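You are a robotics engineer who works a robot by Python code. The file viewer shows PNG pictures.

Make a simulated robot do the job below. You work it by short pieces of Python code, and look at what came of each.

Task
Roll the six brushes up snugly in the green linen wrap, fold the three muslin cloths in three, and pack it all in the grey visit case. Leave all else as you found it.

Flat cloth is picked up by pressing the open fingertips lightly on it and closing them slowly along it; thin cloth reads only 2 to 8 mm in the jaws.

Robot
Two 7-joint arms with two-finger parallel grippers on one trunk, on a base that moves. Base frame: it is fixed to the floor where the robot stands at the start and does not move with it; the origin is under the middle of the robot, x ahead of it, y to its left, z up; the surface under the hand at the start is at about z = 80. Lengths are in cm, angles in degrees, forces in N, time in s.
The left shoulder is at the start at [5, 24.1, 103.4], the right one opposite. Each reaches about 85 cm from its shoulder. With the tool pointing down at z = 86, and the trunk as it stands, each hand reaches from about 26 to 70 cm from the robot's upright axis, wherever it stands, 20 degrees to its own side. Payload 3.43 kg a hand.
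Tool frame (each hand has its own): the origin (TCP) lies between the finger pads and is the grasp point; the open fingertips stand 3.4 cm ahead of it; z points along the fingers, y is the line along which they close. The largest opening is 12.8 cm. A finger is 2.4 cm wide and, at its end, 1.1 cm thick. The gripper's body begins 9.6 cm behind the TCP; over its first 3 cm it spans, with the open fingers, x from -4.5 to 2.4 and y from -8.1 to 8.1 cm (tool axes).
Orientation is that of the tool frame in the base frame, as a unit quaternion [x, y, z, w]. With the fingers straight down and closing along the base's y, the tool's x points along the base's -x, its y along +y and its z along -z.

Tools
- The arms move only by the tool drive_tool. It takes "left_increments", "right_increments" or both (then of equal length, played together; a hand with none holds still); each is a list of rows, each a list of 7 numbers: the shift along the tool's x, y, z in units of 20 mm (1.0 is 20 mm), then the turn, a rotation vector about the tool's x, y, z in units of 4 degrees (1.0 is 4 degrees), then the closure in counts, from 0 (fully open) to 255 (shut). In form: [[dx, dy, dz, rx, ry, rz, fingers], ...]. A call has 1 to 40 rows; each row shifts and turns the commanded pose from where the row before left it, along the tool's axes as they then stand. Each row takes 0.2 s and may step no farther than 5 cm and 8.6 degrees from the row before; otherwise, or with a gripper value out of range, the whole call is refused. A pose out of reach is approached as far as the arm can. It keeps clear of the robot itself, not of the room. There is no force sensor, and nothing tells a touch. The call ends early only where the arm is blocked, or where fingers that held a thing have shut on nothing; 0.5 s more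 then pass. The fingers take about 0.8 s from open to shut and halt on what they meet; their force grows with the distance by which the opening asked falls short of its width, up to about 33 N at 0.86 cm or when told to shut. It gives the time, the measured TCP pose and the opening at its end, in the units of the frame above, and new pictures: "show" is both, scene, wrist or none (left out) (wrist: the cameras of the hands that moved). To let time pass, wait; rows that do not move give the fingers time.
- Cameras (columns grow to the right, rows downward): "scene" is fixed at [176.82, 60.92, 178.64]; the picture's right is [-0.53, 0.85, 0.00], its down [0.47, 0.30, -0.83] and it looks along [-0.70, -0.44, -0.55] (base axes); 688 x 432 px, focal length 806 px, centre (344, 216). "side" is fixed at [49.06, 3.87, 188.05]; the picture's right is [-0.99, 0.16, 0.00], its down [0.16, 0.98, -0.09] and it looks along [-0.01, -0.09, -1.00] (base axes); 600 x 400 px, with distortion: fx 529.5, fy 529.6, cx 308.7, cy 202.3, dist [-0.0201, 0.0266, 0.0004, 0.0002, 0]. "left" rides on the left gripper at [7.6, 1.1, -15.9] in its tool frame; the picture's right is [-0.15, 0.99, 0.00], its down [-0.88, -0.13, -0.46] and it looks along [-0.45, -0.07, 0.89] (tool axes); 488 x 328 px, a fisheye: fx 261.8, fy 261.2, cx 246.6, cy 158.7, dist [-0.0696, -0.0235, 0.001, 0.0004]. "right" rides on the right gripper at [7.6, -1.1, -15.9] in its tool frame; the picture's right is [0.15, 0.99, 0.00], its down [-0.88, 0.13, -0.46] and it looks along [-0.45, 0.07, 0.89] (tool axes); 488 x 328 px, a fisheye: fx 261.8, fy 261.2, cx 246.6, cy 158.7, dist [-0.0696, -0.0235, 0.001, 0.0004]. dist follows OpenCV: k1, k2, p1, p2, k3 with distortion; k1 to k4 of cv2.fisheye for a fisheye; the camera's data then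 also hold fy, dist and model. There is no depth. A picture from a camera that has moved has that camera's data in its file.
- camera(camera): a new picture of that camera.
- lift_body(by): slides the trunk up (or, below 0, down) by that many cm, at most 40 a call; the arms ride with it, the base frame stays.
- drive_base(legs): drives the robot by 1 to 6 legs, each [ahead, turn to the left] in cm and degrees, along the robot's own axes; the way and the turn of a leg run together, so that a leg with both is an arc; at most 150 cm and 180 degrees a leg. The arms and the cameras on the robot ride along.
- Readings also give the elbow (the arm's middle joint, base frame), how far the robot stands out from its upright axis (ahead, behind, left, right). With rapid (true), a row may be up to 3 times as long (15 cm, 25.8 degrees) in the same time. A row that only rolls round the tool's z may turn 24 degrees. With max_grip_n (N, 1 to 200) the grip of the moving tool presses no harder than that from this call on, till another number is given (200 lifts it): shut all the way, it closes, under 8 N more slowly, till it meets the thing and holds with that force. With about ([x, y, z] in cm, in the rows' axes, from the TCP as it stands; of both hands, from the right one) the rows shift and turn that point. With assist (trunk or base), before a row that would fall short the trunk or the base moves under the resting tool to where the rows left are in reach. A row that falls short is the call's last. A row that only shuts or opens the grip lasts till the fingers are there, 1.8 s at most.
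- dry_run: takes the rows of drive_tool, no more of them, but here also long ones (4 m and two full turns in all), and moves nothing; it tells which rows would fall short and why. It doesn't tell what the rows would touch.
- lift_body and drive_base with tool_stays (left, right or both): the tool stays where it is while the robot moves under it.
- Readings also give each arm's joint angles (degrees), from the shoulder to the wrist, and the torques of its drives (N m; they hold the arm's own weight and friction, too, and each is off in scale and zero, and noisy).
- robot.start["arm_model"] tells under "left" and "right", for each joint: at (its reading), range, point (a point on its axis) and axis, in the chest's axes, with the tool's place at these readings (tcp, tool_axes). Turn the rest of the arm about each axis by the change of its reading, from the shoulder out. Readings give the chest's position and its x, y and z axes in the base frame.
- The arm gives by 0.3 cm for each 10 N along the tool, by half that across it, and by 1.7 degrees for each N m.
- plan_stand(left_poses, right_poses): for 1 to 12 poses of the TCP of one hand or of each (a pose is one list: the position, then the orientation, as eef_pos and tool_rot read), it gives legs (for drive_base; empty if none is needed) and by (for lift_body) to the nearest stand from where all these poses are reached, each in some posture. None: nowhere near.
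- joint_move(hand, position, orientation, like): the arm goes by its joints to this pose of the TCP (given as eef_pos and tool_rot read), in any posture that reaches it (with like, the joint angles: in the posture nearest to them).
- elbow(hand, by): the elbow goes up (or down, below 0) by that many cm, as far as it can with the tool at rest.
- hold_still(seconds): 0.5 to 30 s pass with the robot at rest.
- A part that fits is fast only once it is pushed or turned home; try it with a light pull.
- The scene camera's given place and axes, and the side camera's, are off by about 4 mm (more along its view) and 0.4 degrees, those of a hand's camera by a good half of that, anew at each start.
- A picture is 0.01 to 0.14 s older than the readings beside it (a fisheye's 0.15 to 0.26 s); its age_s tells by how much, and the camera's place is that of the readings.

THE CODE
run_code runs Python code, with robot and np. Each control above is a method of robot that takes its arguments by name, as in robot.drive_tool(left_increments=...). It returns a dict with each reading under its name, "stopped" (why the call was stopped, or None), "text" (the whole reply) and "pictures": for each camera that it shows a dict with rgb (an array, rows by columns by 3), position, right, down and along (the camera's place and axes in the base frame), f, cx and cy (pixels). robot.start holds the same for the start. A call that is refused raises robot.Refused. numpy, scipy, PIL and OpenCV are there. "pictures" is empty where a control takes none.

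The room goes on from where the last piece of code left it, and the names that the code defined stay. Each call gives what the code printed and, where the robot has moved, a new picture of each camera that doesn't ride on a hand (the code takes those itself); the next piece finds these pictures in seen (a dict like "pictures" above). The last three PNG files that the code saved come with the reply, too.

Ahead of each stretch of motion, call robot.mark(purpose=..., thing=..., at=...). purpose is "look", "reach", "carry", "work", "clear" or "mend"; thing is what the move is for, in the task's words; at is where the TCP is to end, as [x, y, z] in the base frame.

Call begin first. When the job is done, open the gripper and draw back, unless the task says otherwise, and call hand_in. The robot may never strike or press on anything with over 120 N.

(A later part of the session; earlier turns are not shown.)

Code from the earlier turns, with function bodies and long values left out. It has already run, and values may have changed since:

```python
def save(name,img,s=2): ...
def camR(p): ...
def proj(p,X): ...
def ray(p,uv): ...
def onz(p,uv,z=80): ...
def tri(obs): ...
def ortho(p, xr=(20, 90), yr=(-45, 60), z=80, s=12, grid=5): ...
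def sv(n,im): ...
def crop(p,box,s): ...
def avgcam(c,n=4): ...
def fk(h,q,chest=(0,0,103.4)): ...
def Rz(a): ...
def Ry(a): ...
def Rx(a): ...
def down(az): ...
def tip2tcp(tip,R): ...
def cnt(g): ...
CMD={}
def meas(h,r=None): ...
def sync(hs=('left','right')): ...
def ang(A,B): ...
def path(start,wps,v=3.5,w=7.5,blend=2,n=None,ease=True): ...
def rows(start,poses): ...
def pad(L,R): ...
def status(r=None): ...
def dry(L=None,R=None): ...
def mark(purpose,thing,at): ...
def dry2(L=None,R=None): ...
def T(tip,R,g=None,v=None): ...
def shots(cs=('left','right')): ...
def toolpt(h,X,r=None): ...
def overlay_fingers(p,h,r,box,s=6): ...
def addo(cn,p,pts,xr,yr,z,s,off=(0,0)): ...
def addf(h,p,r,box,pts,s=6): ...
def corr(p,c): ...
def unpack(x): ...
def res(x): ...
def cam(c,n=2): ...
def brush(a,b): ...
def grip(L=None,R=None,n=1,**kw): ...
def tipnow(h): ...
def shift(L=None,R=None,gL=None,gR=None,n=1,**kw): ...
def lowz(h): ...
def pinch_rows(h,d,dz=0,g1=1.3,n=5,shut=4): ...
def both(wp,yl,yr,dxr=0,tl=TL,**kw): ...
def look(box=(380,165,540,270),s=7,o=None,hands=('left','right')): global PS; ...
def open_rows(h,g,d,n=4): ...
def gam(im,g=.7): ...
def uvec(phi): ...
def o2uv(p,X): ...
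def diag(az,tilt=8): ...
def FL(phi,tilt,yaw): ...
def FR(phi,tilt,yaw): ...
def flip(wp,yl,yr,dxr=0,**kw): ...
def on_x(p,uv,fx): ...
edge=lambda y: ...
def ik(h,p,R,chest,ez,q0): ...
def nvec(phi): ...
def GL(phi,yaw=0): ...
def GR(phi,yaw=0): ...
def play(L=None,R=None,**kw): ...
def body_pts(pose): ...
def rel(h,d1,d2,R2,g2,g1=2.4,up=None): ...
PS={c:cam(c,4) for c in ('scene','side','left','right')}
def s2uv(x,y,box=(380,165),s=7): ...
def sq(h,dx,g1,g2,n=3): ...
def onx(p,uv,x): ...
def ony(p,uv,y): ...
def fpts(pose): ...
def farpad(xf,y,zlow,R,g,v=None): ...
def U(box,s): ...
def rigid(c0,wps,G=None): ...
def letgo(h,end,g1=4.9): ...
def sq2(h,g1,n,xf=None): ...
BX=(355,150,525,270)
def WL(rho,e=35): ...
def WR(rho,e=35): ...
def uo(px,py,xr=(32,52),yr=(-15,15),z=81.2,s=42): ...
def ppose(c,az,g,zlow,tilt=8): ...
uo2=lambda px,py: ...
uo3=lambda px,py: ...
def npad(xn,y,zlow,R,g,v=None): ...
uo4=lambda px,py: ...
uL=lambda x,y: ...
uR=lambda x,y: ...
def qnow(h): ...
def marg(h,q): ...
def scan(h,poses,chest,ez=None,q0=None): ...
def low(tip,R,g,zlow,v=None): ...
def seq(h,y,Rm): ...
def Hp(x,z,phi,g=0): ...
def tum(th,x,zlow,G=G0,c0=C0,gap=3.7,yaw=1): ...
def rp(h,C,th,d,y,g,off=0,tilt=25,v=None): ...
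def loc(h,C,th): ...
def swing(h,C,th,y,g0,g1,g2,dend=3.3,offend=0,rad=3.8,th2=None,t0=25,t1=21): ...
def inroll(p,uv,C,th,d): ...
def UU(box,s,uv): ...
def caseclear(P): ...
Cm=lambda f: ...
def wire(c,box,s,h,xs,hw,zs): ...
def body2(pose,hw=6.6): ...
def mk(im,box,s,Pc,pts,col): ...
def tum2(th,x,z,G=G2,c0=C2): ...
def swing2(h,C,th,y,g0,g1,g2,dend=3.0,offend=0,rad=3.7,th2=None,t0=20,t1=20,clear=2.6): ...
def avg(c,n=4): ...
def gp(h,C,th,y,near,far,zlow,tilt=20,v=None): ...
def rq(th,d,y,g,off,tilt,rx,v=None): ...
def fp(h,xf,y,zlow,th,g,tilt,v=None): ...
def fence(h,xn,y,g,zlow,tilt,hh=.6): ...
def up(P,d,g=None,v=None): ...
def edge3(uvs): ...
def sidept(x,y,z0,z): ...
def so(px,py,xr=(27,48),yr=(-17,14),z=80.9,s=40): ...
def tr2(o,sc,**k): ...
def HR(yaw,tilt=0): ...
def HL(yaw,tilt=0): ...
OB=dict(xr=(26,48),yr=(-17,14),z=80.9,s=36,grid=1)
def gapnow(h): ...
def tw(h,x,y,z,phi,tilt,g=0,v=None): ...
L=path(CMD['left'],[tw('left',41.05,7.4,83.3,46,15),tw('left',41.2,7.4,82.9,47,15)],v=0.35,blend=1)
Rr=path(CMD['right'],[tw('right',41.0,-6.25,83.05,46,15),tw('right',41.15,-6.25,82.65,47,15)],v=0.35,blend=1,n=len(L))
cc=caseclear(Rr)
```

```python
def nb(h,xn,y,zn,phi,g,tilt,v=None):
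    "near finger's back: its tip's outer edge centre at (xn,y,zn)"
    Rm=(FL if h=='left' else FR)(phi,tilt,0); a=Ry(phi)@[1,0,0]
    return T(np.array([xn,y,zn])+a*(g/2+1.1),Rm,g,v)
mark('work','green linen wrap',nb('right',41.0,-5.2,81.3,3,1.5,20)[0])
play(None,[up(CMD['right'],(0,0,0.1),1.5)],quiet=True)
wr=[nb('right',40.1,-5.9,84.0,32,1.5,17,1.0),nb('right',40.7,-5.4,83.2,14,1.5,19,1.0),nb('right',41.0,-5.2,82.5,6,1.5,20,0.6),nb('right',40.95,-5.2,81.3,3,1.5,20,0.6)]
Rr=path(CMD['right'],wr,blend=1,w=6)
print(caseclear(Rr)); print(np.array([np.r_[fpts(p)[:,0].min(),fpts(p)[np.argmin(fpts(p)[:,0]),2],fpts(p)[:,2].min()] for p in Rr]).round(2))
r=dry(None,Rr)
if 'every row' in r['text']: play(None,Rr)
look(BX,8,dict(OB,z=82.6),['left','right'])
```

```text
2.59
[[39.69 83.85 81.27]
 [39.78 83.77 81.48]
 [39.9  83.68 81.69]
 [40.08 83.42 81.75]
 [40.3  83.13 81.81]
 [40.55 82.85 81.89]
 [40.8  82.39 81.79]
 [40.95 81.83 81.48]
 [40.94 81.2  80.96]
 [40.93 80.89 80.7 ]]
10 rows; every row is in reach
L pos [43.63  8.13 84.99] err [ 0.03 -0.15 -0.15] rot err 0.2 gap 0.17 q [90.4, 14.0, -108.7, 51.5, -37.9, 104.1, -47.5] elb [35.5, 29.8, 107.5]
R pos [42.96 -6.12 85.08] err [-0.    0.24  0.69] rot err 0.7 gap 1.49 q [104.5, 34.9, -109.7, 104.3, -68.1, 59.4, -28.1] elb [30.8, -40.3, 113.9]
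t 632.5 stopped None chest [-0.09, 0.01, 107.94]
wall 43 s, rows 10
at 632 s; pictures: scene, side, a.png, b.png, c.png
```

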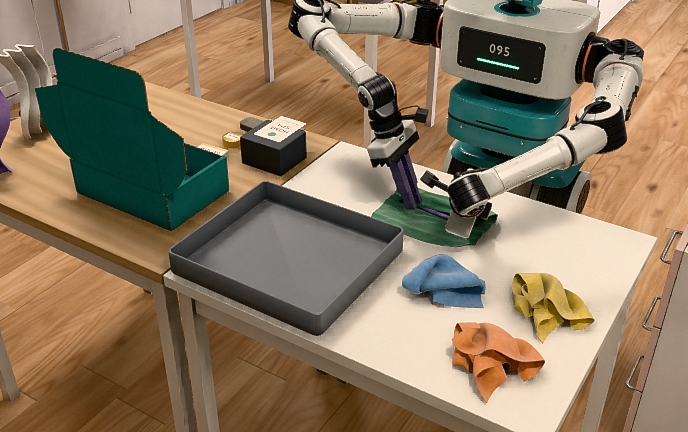

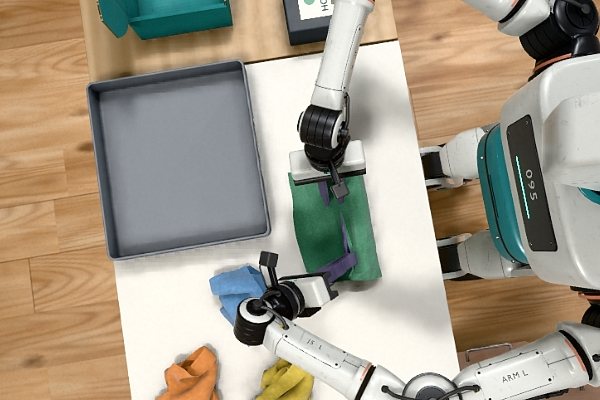

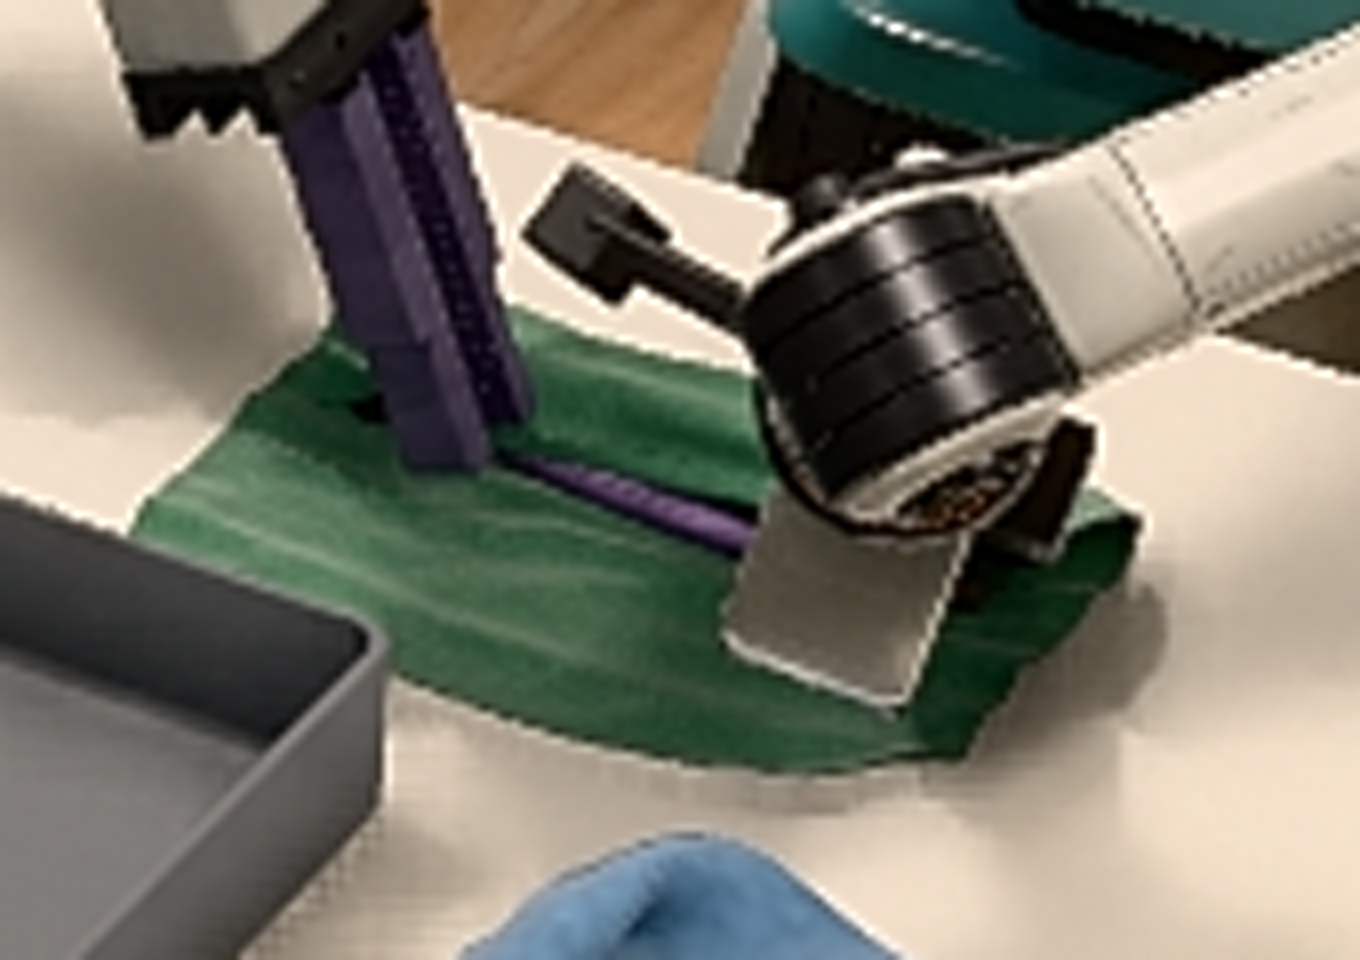

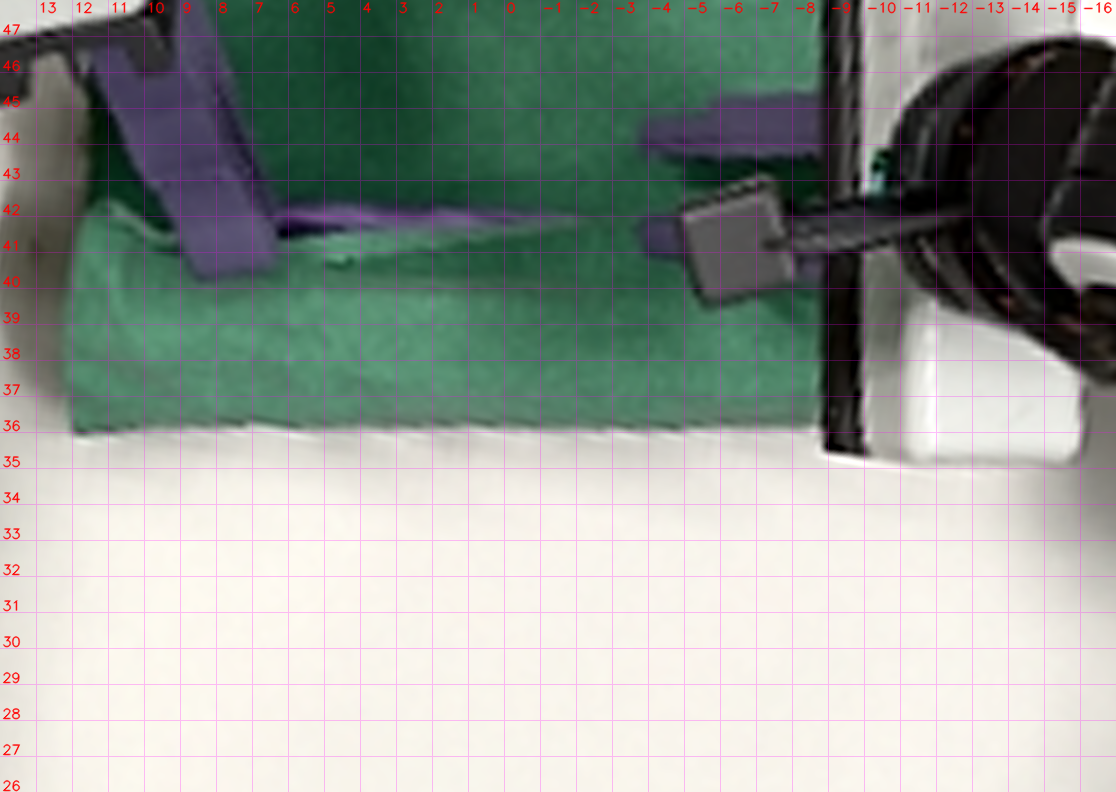

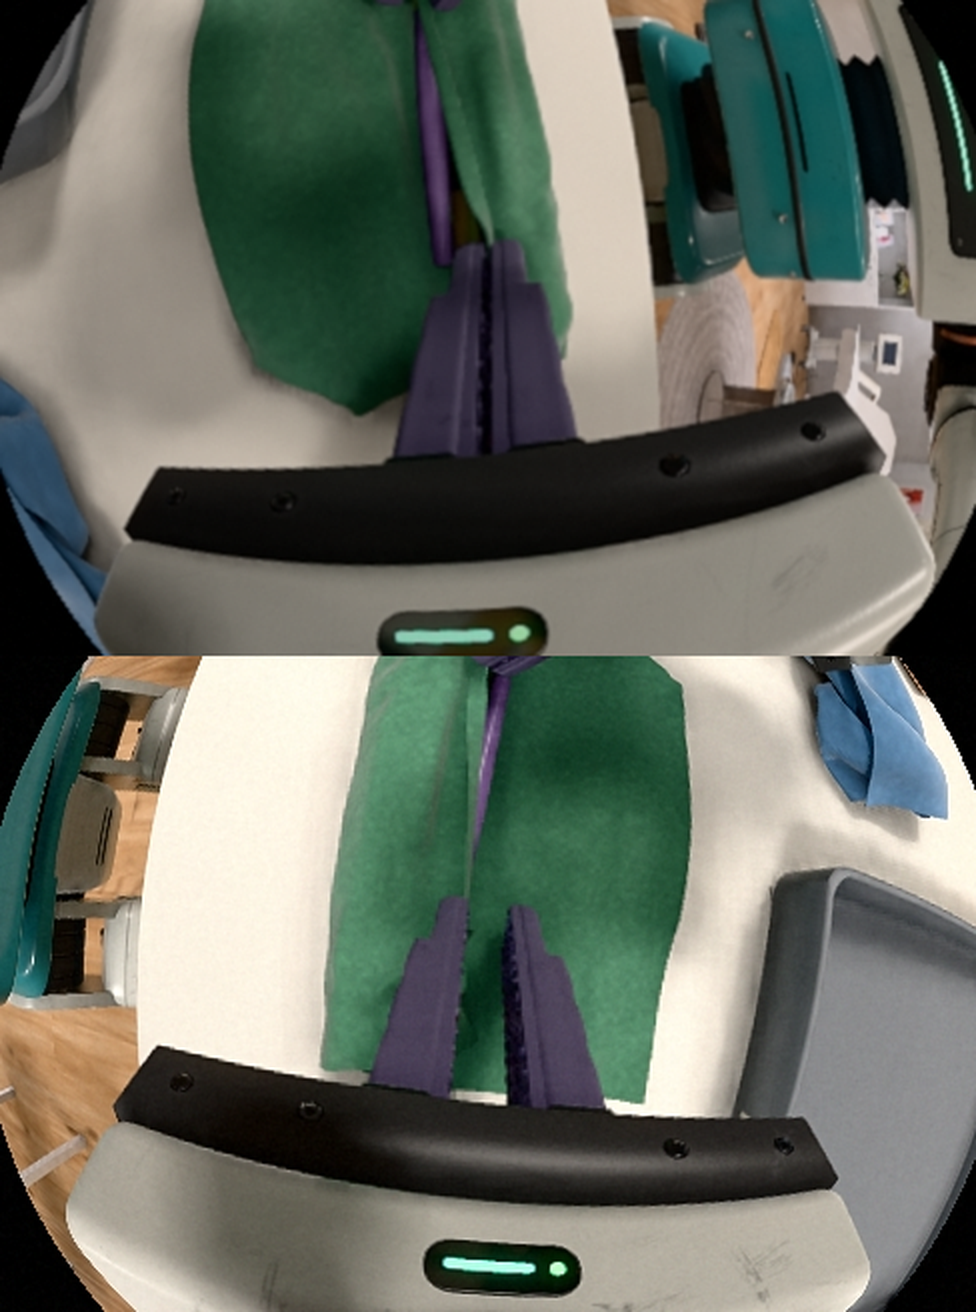

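```python
wr=[up(CMD['right'],(0.1,0,1.6),v=0.9),low((46.5,-6.0),FR(3,17,0),2.4,83.0,1.8)]
Rr=path(CMD['right'],wr,blend=1.2)
r=dry(None,Rr)
if 'every row' in r['text']:
    mark('mend','green linen wrap',Rr[-1][0]); play(None,Rr)
look(BX,8,dict(OB,z=81.5,xr=(31,54)),['left','right'])
```

```text
5 rows; every row is in reach
L pos [43.71  8.14 85.  ] err [ 0.11 -0.14 -0.14] rot err 0.2 gap 0.17 q [90.5, 14.0, -108.7, 51.5, -37.9, 104.1, -47.5] elb [35.5, 29.8, 107.5]
R pos [46.71 -6.91 86.66] err [ 0.04  0.08 -0.06] rot err 0.7 gap 2.44 q [105.0, 31.0, -108.0, 94.4, -65.4, 66.5, -33.3] elb [31.8, -38.4, 114.5]
t 633.8 stopped None chest [-0.0, 0.01, 107.93]
wall 23 s, rows 5
at 634 s; pictures: scene, side, a.png, b.png, c.png
```

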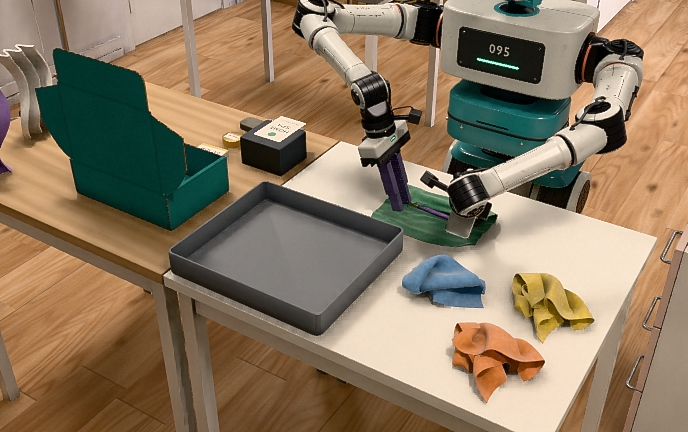

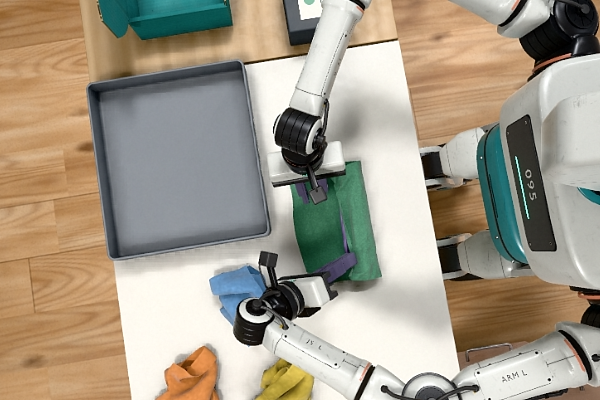

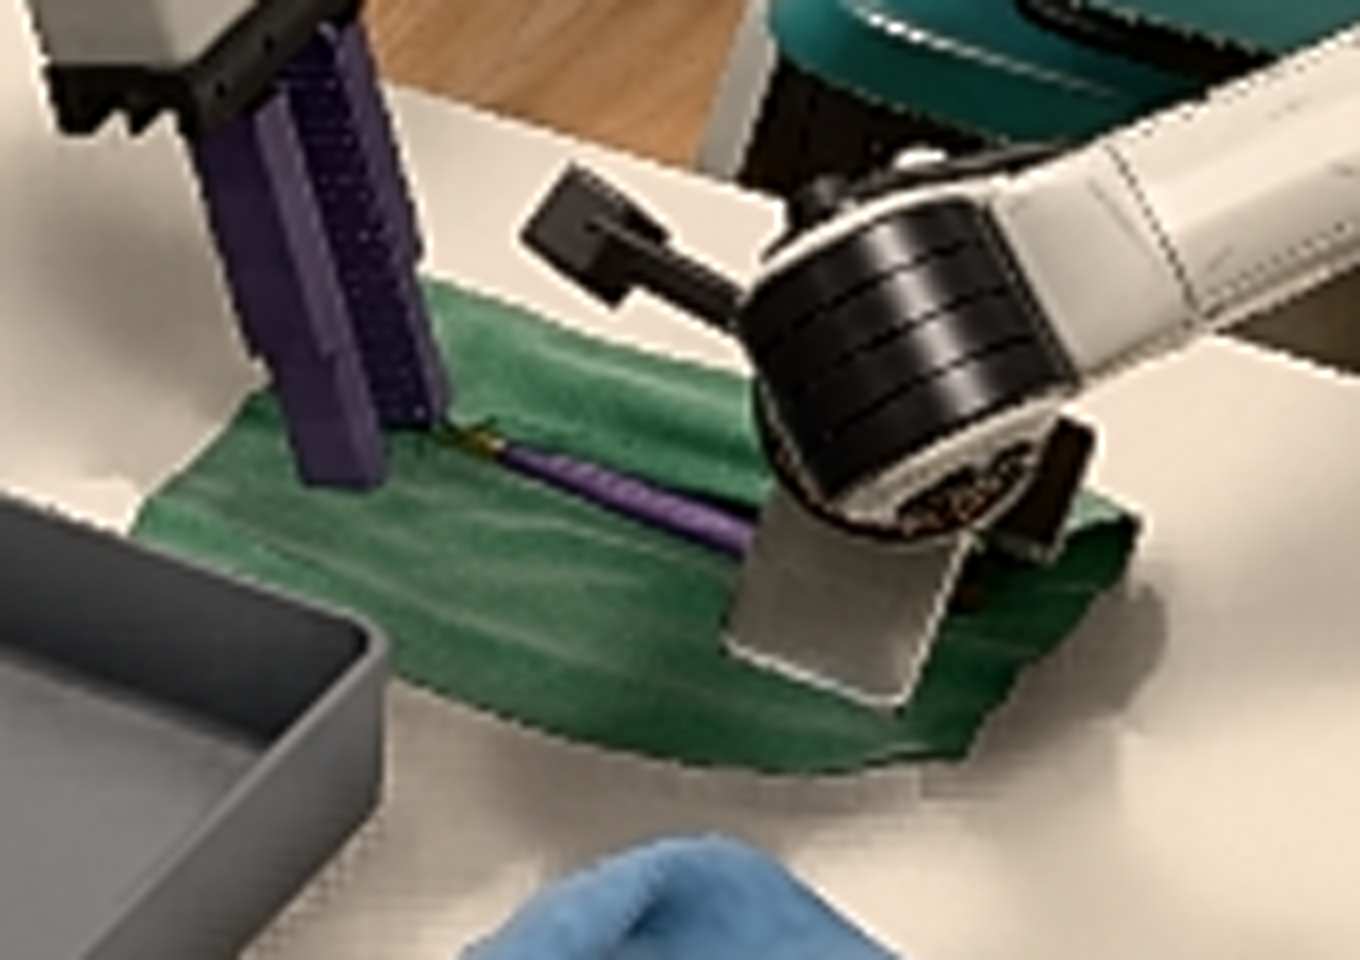

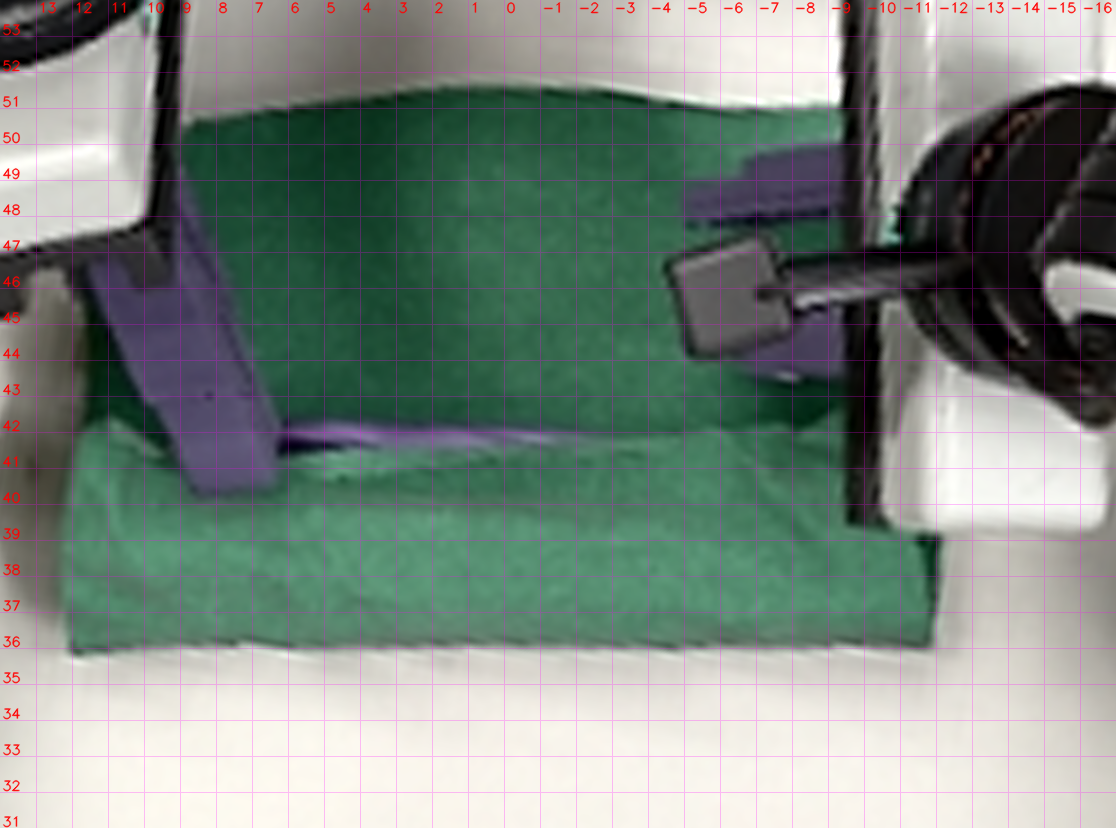

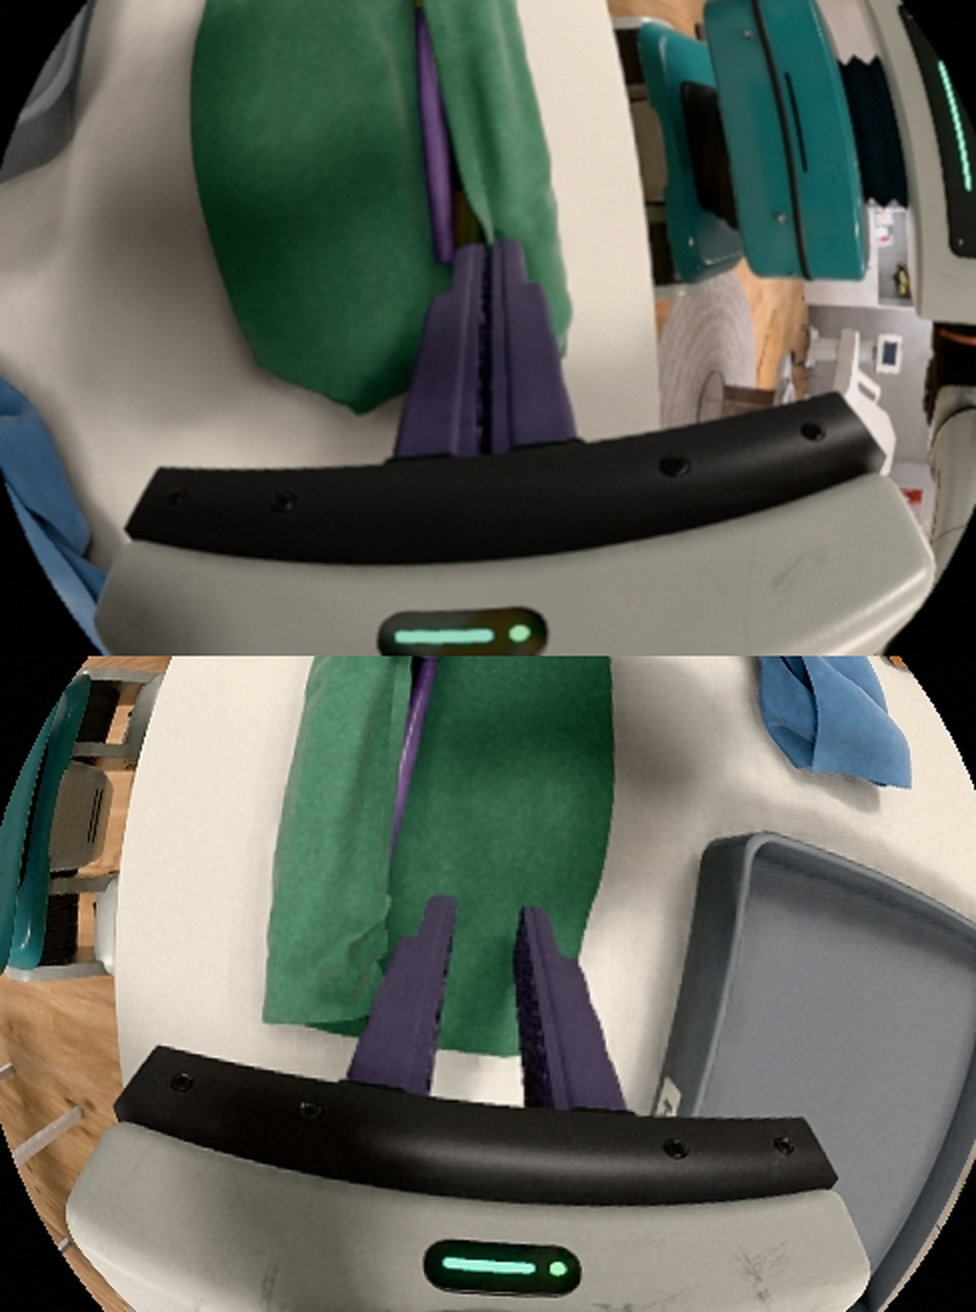

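```python
PS['left']=avg('left',4); PS['scene']=avg('scene',4)
BL=(195,0,275,145)
sv('a.png',gam(crop(PS['left'],BL,7),0.55))
B3=(400,190,460,228); sv('b.png',gam(crop(PS['scene'],B3,18),0.6))
for n,uv in [('purple tip',(443/2,262/2)),('purple mid',(432/2,150/2)),('purple fer',(419/2,8/2)),('teal fer',(463/2,215/2))]:
    print(n,onz(PS['left'],uv,80.85).round(2))
for uv in [(500,450),(620,490),(740,535),(470,440)]: print(onz(PS['scene'],UU(BX,8,uv),80.85).round(2))
```

```text
purple tip [42.16  6.92 80.85]
purple mid [41.84  2.21 80.85]
purple fer [41.47 -4.7  80.85]
teal fer [40.7   5.13 80.85]
[41.22 -4.71 80.85]
[41.25 -0.96 80.85]
[41.5   2.82 80.85]
[41.21 -5.65 80.85]
at 634 s; pictures: a.png, b.png
```

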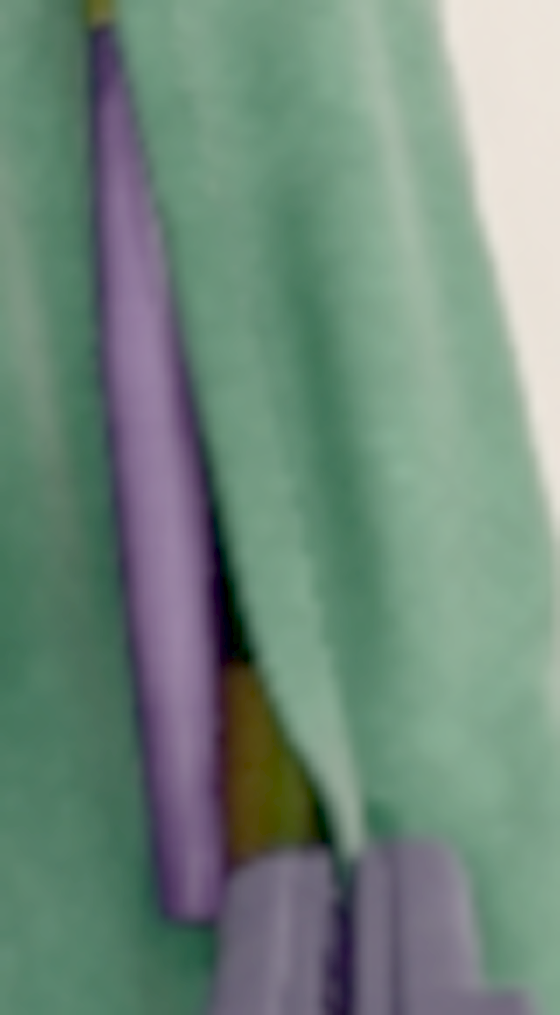

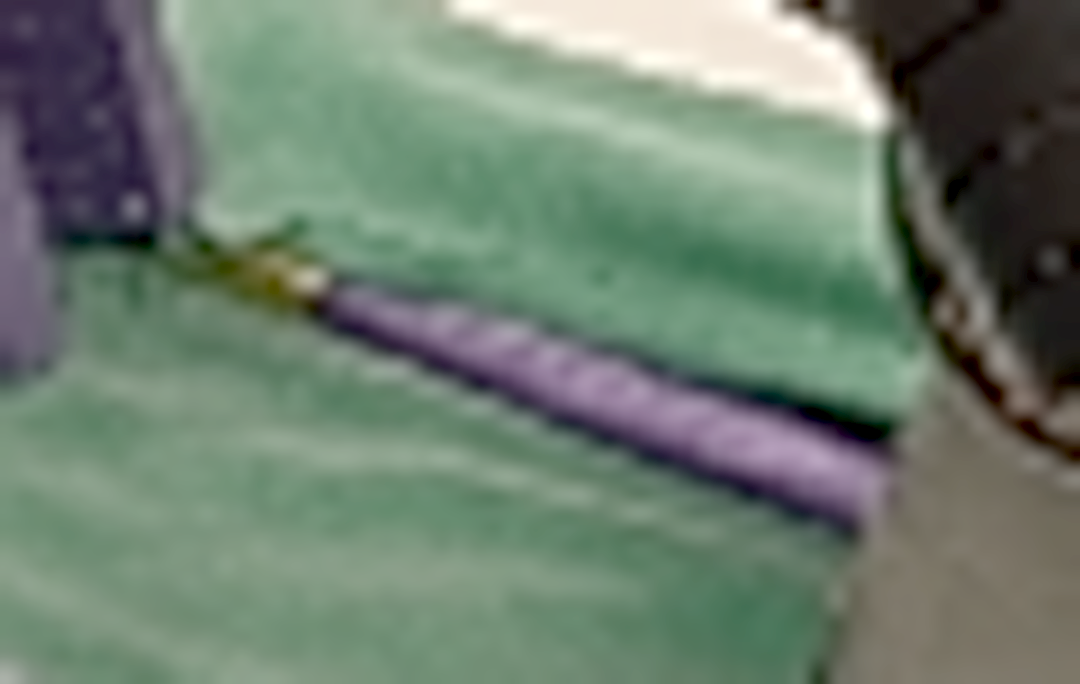

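```python
F1=fence('left',42.6,2.0,2.5,80.0,24)
mark('work','green linen wrap',F1[0])
play([up(CMD['left'],(0,0,0.1),1.5)],None,quiet=True)
wl=[nb('left',40.3,6.9,84.1,32,1.5,17,1.0),nb('left',40.8,5.8,83.4,16,1.5,19,1.0),nb('left',41.3,4.6,82.55,8,1.5,21,0.7),nb('left',42.7,2.8,82.4,8,2.3,23,1.0),up(F1,(0.05,0,1.2),v=0.8),F1+(0.6,)]
L=path(CMD['left'],wl,blend=1,w=6)
PR=npad(49.75,-6.0,79.95,FR(0,17,0),2.5)
Rr=path(CMD['right'],[up(PR,(0,0,1.5),v=1.0)],blend=1.5)
print(np.array([np.r_[fpts(p)[:,0].min(),fpts(p)[:,1].mean(),fpts(p)[np.argsort(fpts(p)[:,0])[:4],2].min(),fpts(p)[:,2].min()] for p in L]).round(2))
r=dry(L,Rr)
if 'every row' in r['text']: play(L,Rr)
OB2=dict(OB,z=81.5,xr=(31,54))
look(BX,8,OB2,['left','right'])
```

```text
[[39.77  7.31 83.3  81.49]
 [39.91  7.12 83.25 81.63]
 [40.08  6.91 83.21 81.8 ]
 [40.26  6.57 83.04 81.86]
 [40.47  6.17 82.86 81.91]
 [40.71  5.74 82.67 81.96]
 [41.    5.12 82.29 81.77]
 [41.36  4.45 81.97 81.59]
 [41.89  3.76 81.88 81.47]
 [42.42  3.07 81.81 81.35]
 [42.57  2.31 81.7  81.24]
 [42.51  2.   81.3  80.84]
 [42.49  2.   80.73 80.27]
 [42.48  2.   80.46 80.  ]]
14 rows; every row is in reach
L pos [45.46  3.25 83.93] err [ 0.2  -0.13  0.07] rot err 0.3 gap 2.35 q [101.4, 28.7, -110.5, 93.2, -60.0, 58.2, -35.3] elb [32.7, 37.3, 112.9]
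R pos [50.93 -6.9  84.89] err [-0.07  0.09 -0.16] rot err 0.6 gap 2.44 q [101.6, 27.7, -108.1, 85.9, -67.6, 65.2, -38.3] elb [32.9, -36.9, 113.1]
t 638.0 stopped None chest [-0.03, -0.0, 108.08]
wall 33 s, rows 14
at 638 s; pictures: scene, side, a.png, b.png, c.png
```

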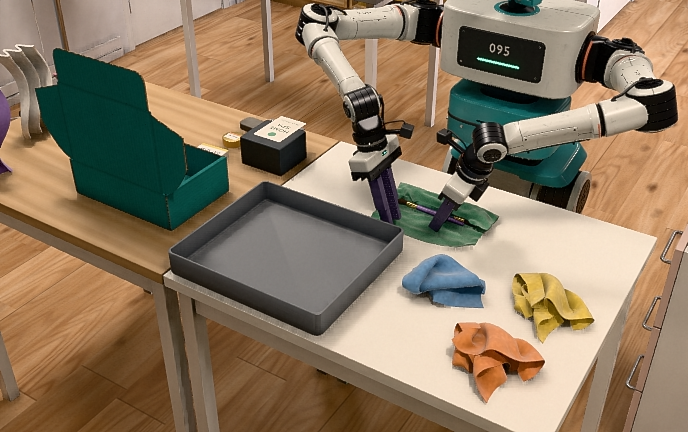

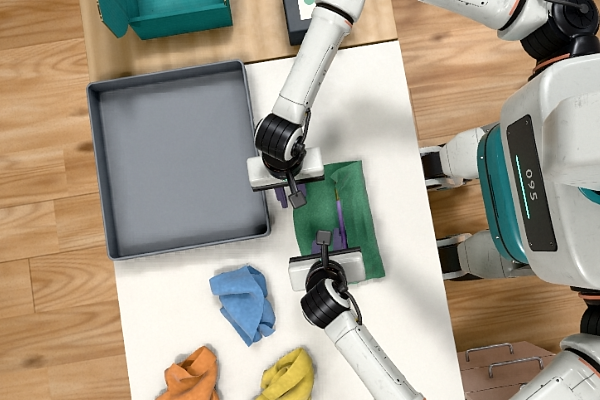

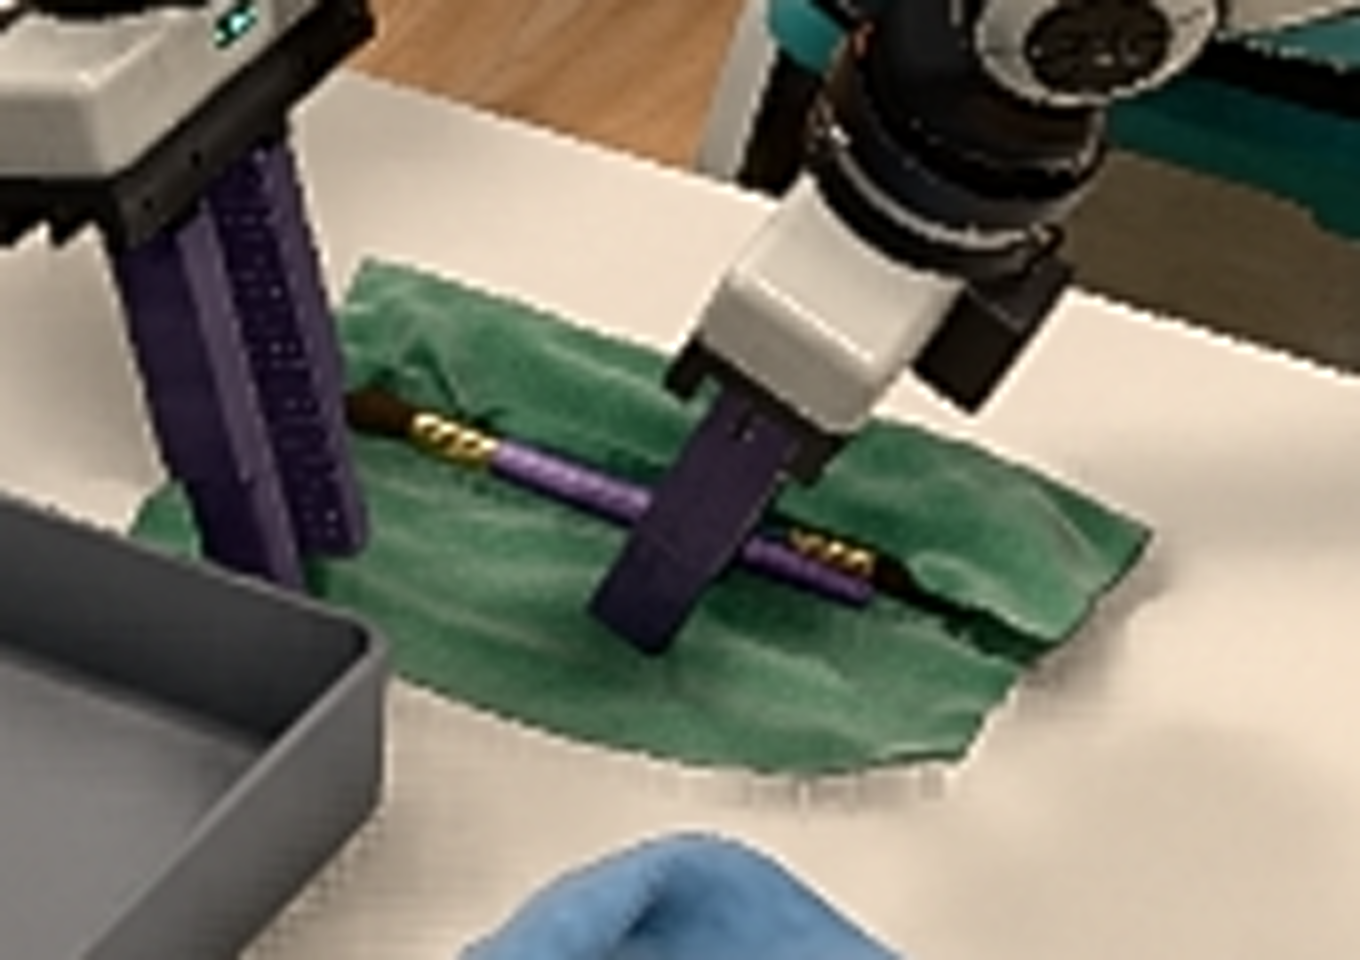

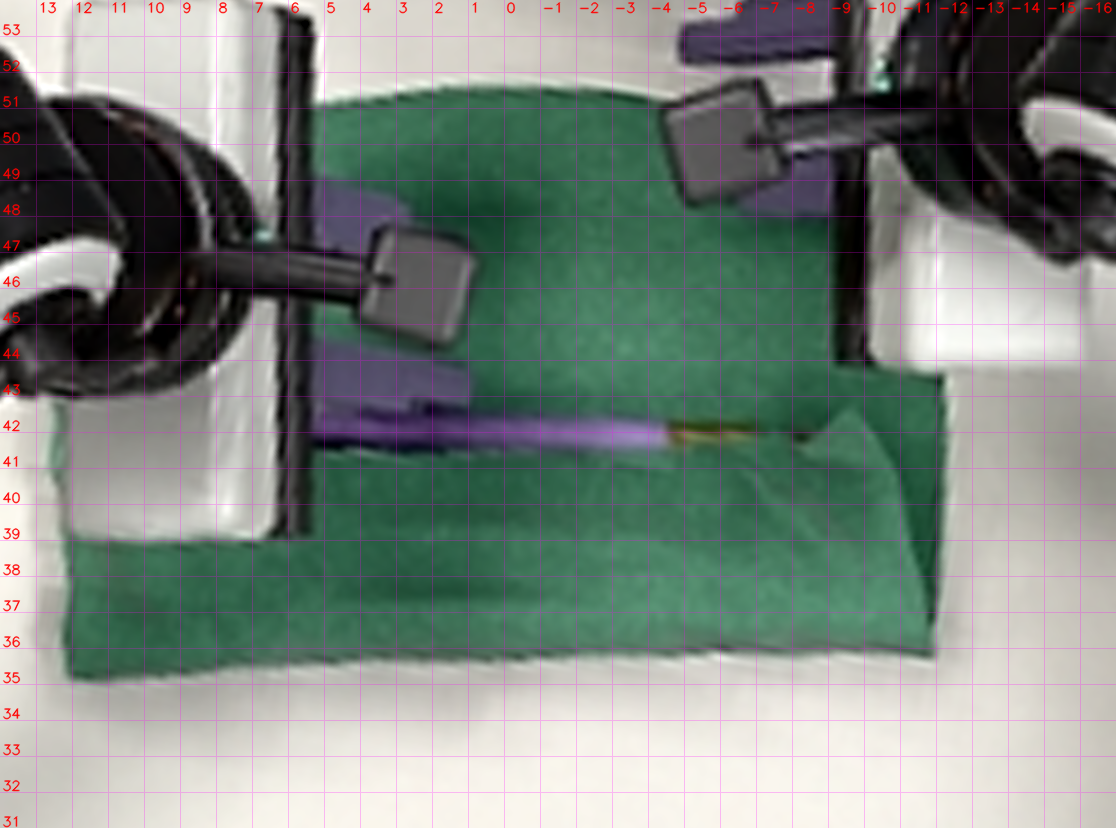

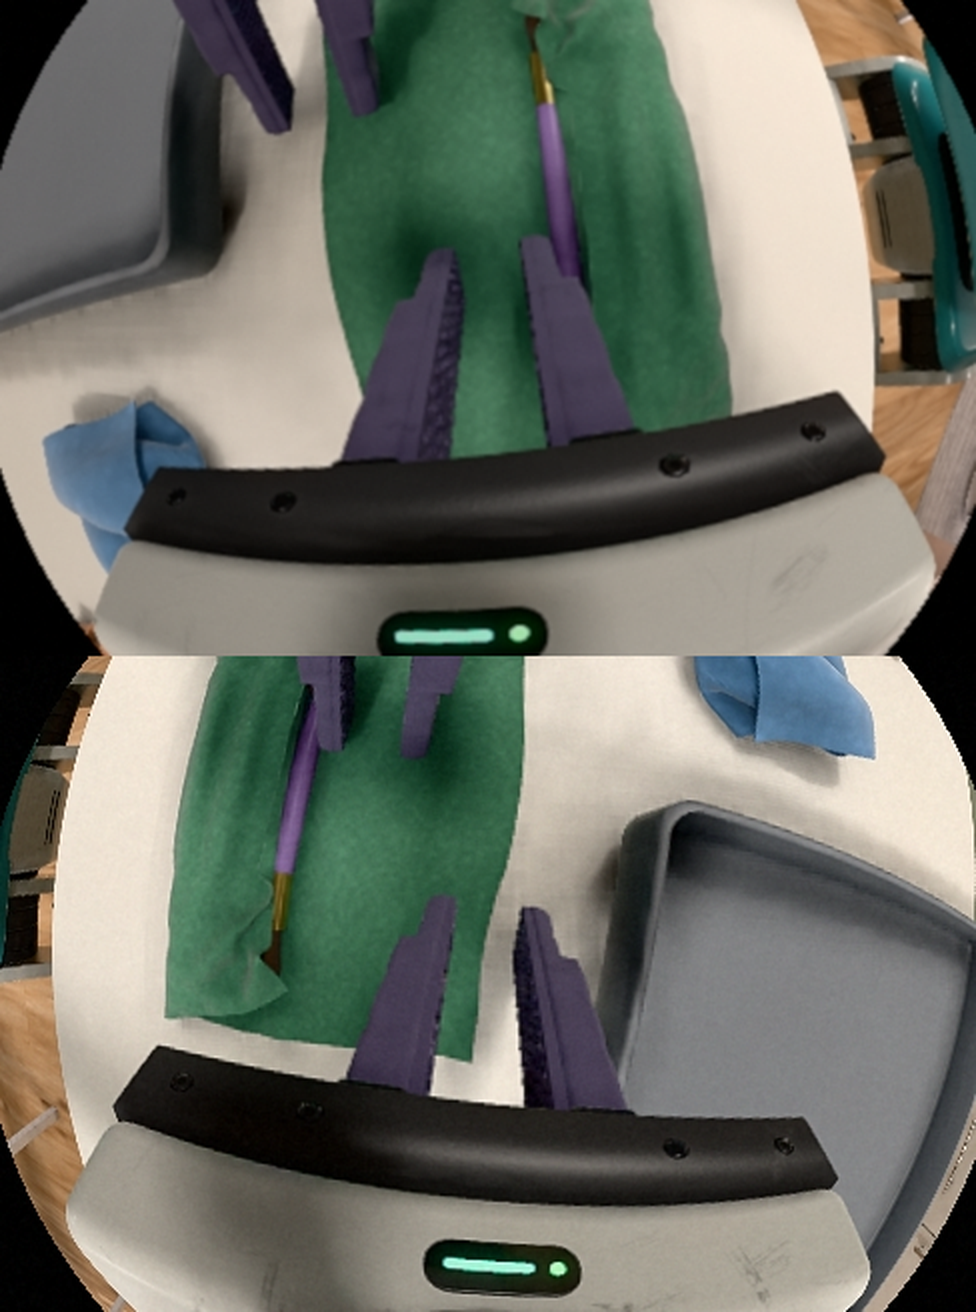

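```python
for c in ('scene','left','right','side'): PS[c]=avg(c,4)
for uv in [(365,260),(500,297),(640,342),(900,422),(1000,452),(1150,530)]:
    print(uv,[onx(PS['scene'],UU(BX,8,uv),x).round(2).tolist() for x in (36,36.6,37.5,38.5)])
B3=(392,175,505,240); sv('a.png',gam(crop(PS['scene'],B3,12),0.7))
def st(im): 
    a=im.astype(float); g=a[...,1]; m=(a[...,1]>a[...,0]*1.15)&(a[...,1]>a[...,2]*1.05); lo,hi=np.percentile(g[m],[1,99.5]); return (255*((a-lo*.7)/(hi*1.1-lo*.7)).clip(0,1)).astype(np.uint8)
sv('b.png',st(crop(PS['left'],(240,0,380,220),5))); sv('c.png',st(crop(PS['right'],(70,0,190,200),5)))
```

```text
(365, 260) [[36.0, -11.89, 82.01], [36.6, -11.58, 82.42], [37.5, -11.12, 83.04], [38.5, -10.6, 83.72]]
(500, 297) [[36.0, -7.53, 82.2], [36.6, -7.24, 82.61], [37.5, -6.8, 83.22], [38.5, -6.32, 83.9]]
(640, 342) [[36.0, -3.08, 82.18], [36.6, -2.81, 82.58], [37.5, -2.4, 83.2], [38.5, -1.95, 83.88]]
(900, 422) [[36.0, 4.92, 82.25], [36.6, 5.15, 82.65], [37.5, 5.51, 83.27], [38.5, 5.91, 83.95]]
(1000, 452) [[36.0, 7.91, 82.3], [36.6, 8.13, 82.71], [37.5, 8.47, 83.32], [38.5, 8.85, 84.0]]
(1150, 530) [[36.0, 12.43, 81.34], [36.6, 12.64, 81.75], [37.5, 12.95, 82.37], [38.5, 13.29, 83.06]]
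at 638 s; pictures: a.png, b.png, c.png
```

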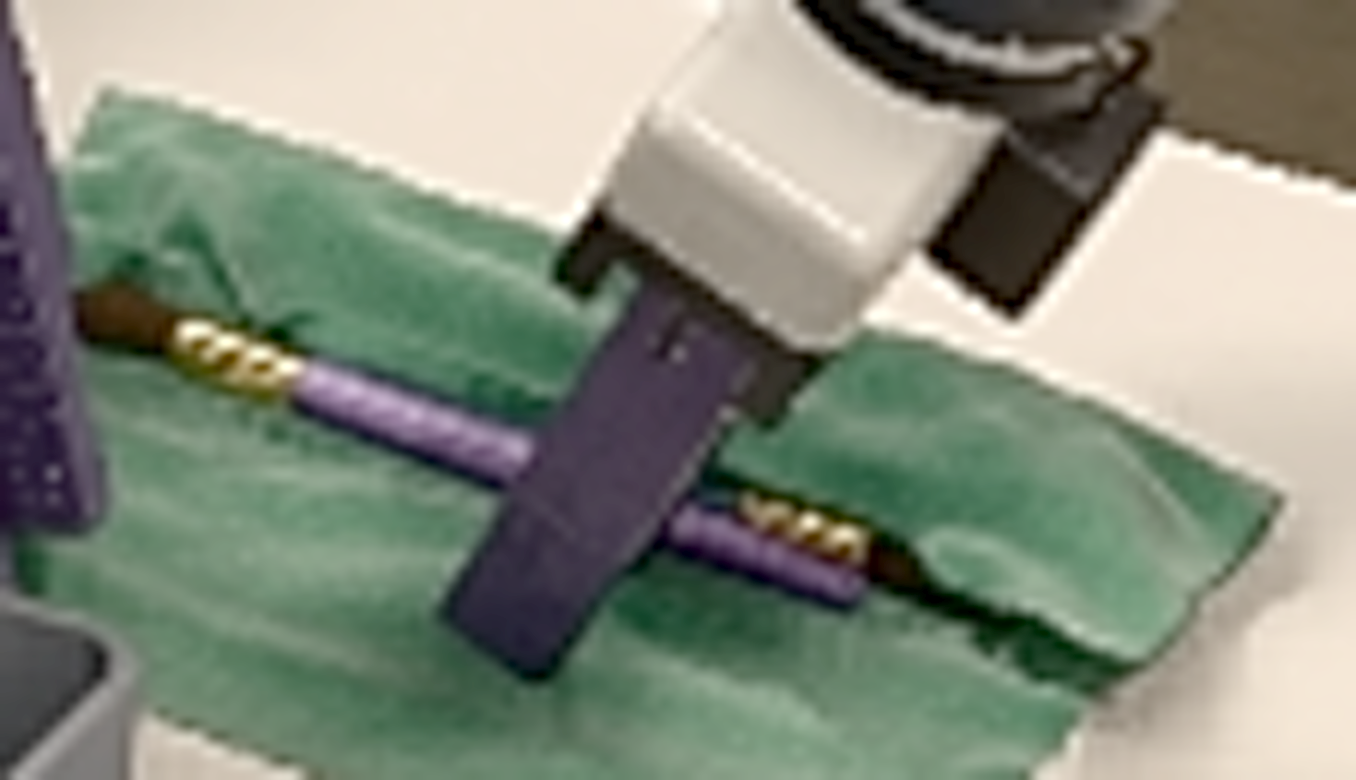

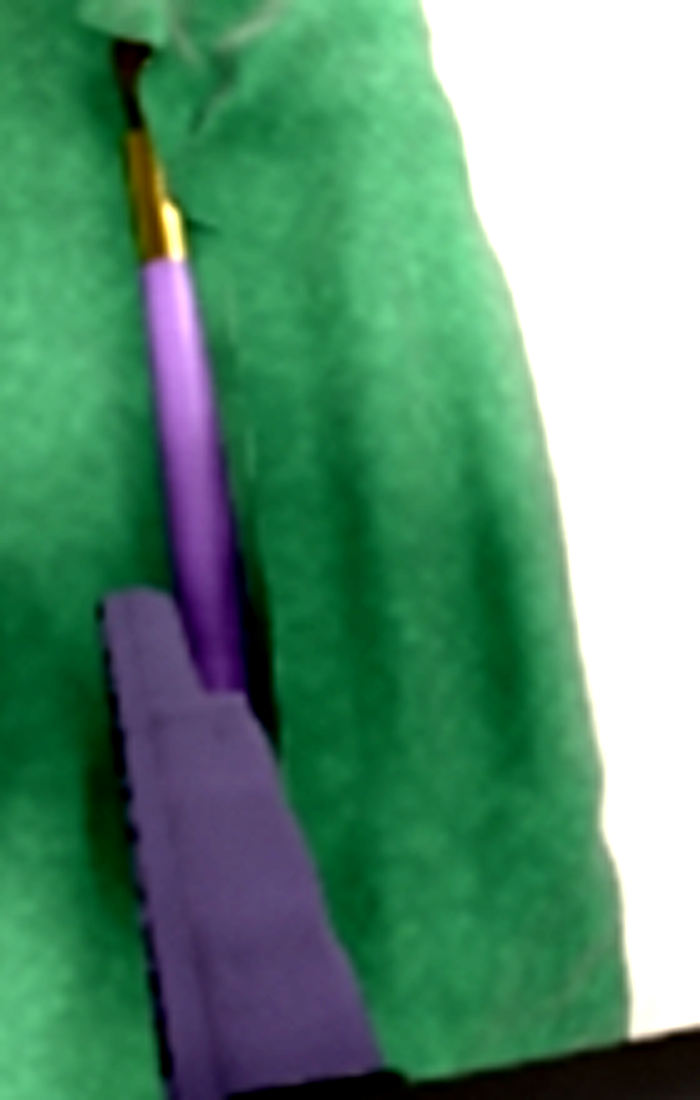

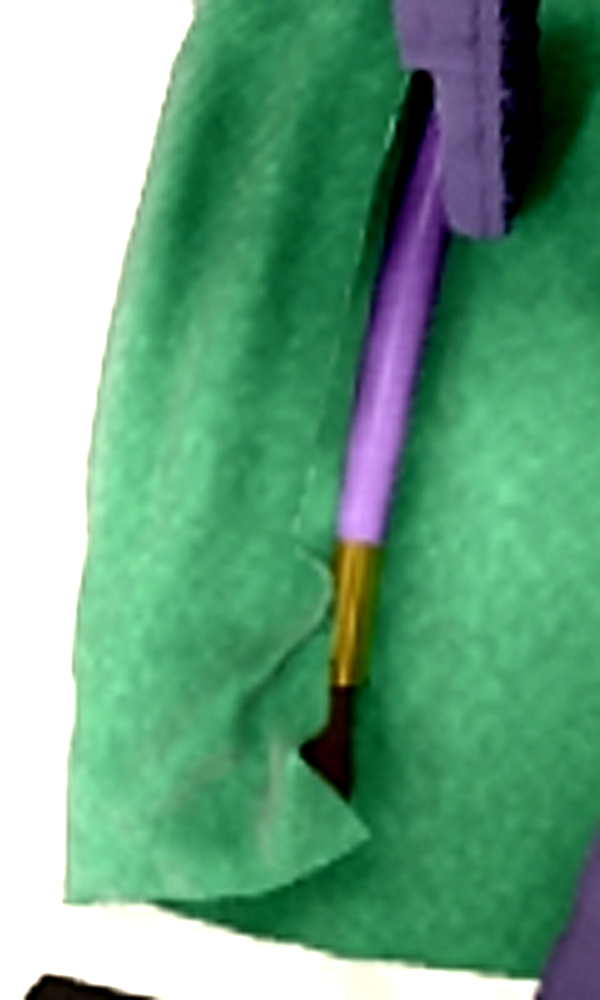

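```python
L=[fence('left',42.6-d,2.0,2.5+d,80.0,24) for d in (0.35,0.7,1.05,1.35)]
mark('work','brushes',L[-1][0]); play(L,None)
look(BX,8,OB2,['left','right'])
```

```text
L pos [44.77  3.2  83.93] err [ 0.25 -0.18  0.05] rot err 0.3 gap 3.89 q [102.5, 29.7, -111.4, 97.0, -62.7, 55.6, -32.6] elb [32.3, 37.9, 113.4]
R pos [50.92 -6.89 84.89] err [-0.08  0.1  -0.16] rot err 0.8 gap 2.44 q [101.6, 27.7, -108.1, 85.9, -67.6, 65.2, -38.3] elb [32.9, -36.9, 113.1]
t 639.0 stopped None chest [-0.01, 0.01, 108.06]
wall 13 s, rows 4
at 639 s; pictures: scene, side, a.png, b.png, c.png
```

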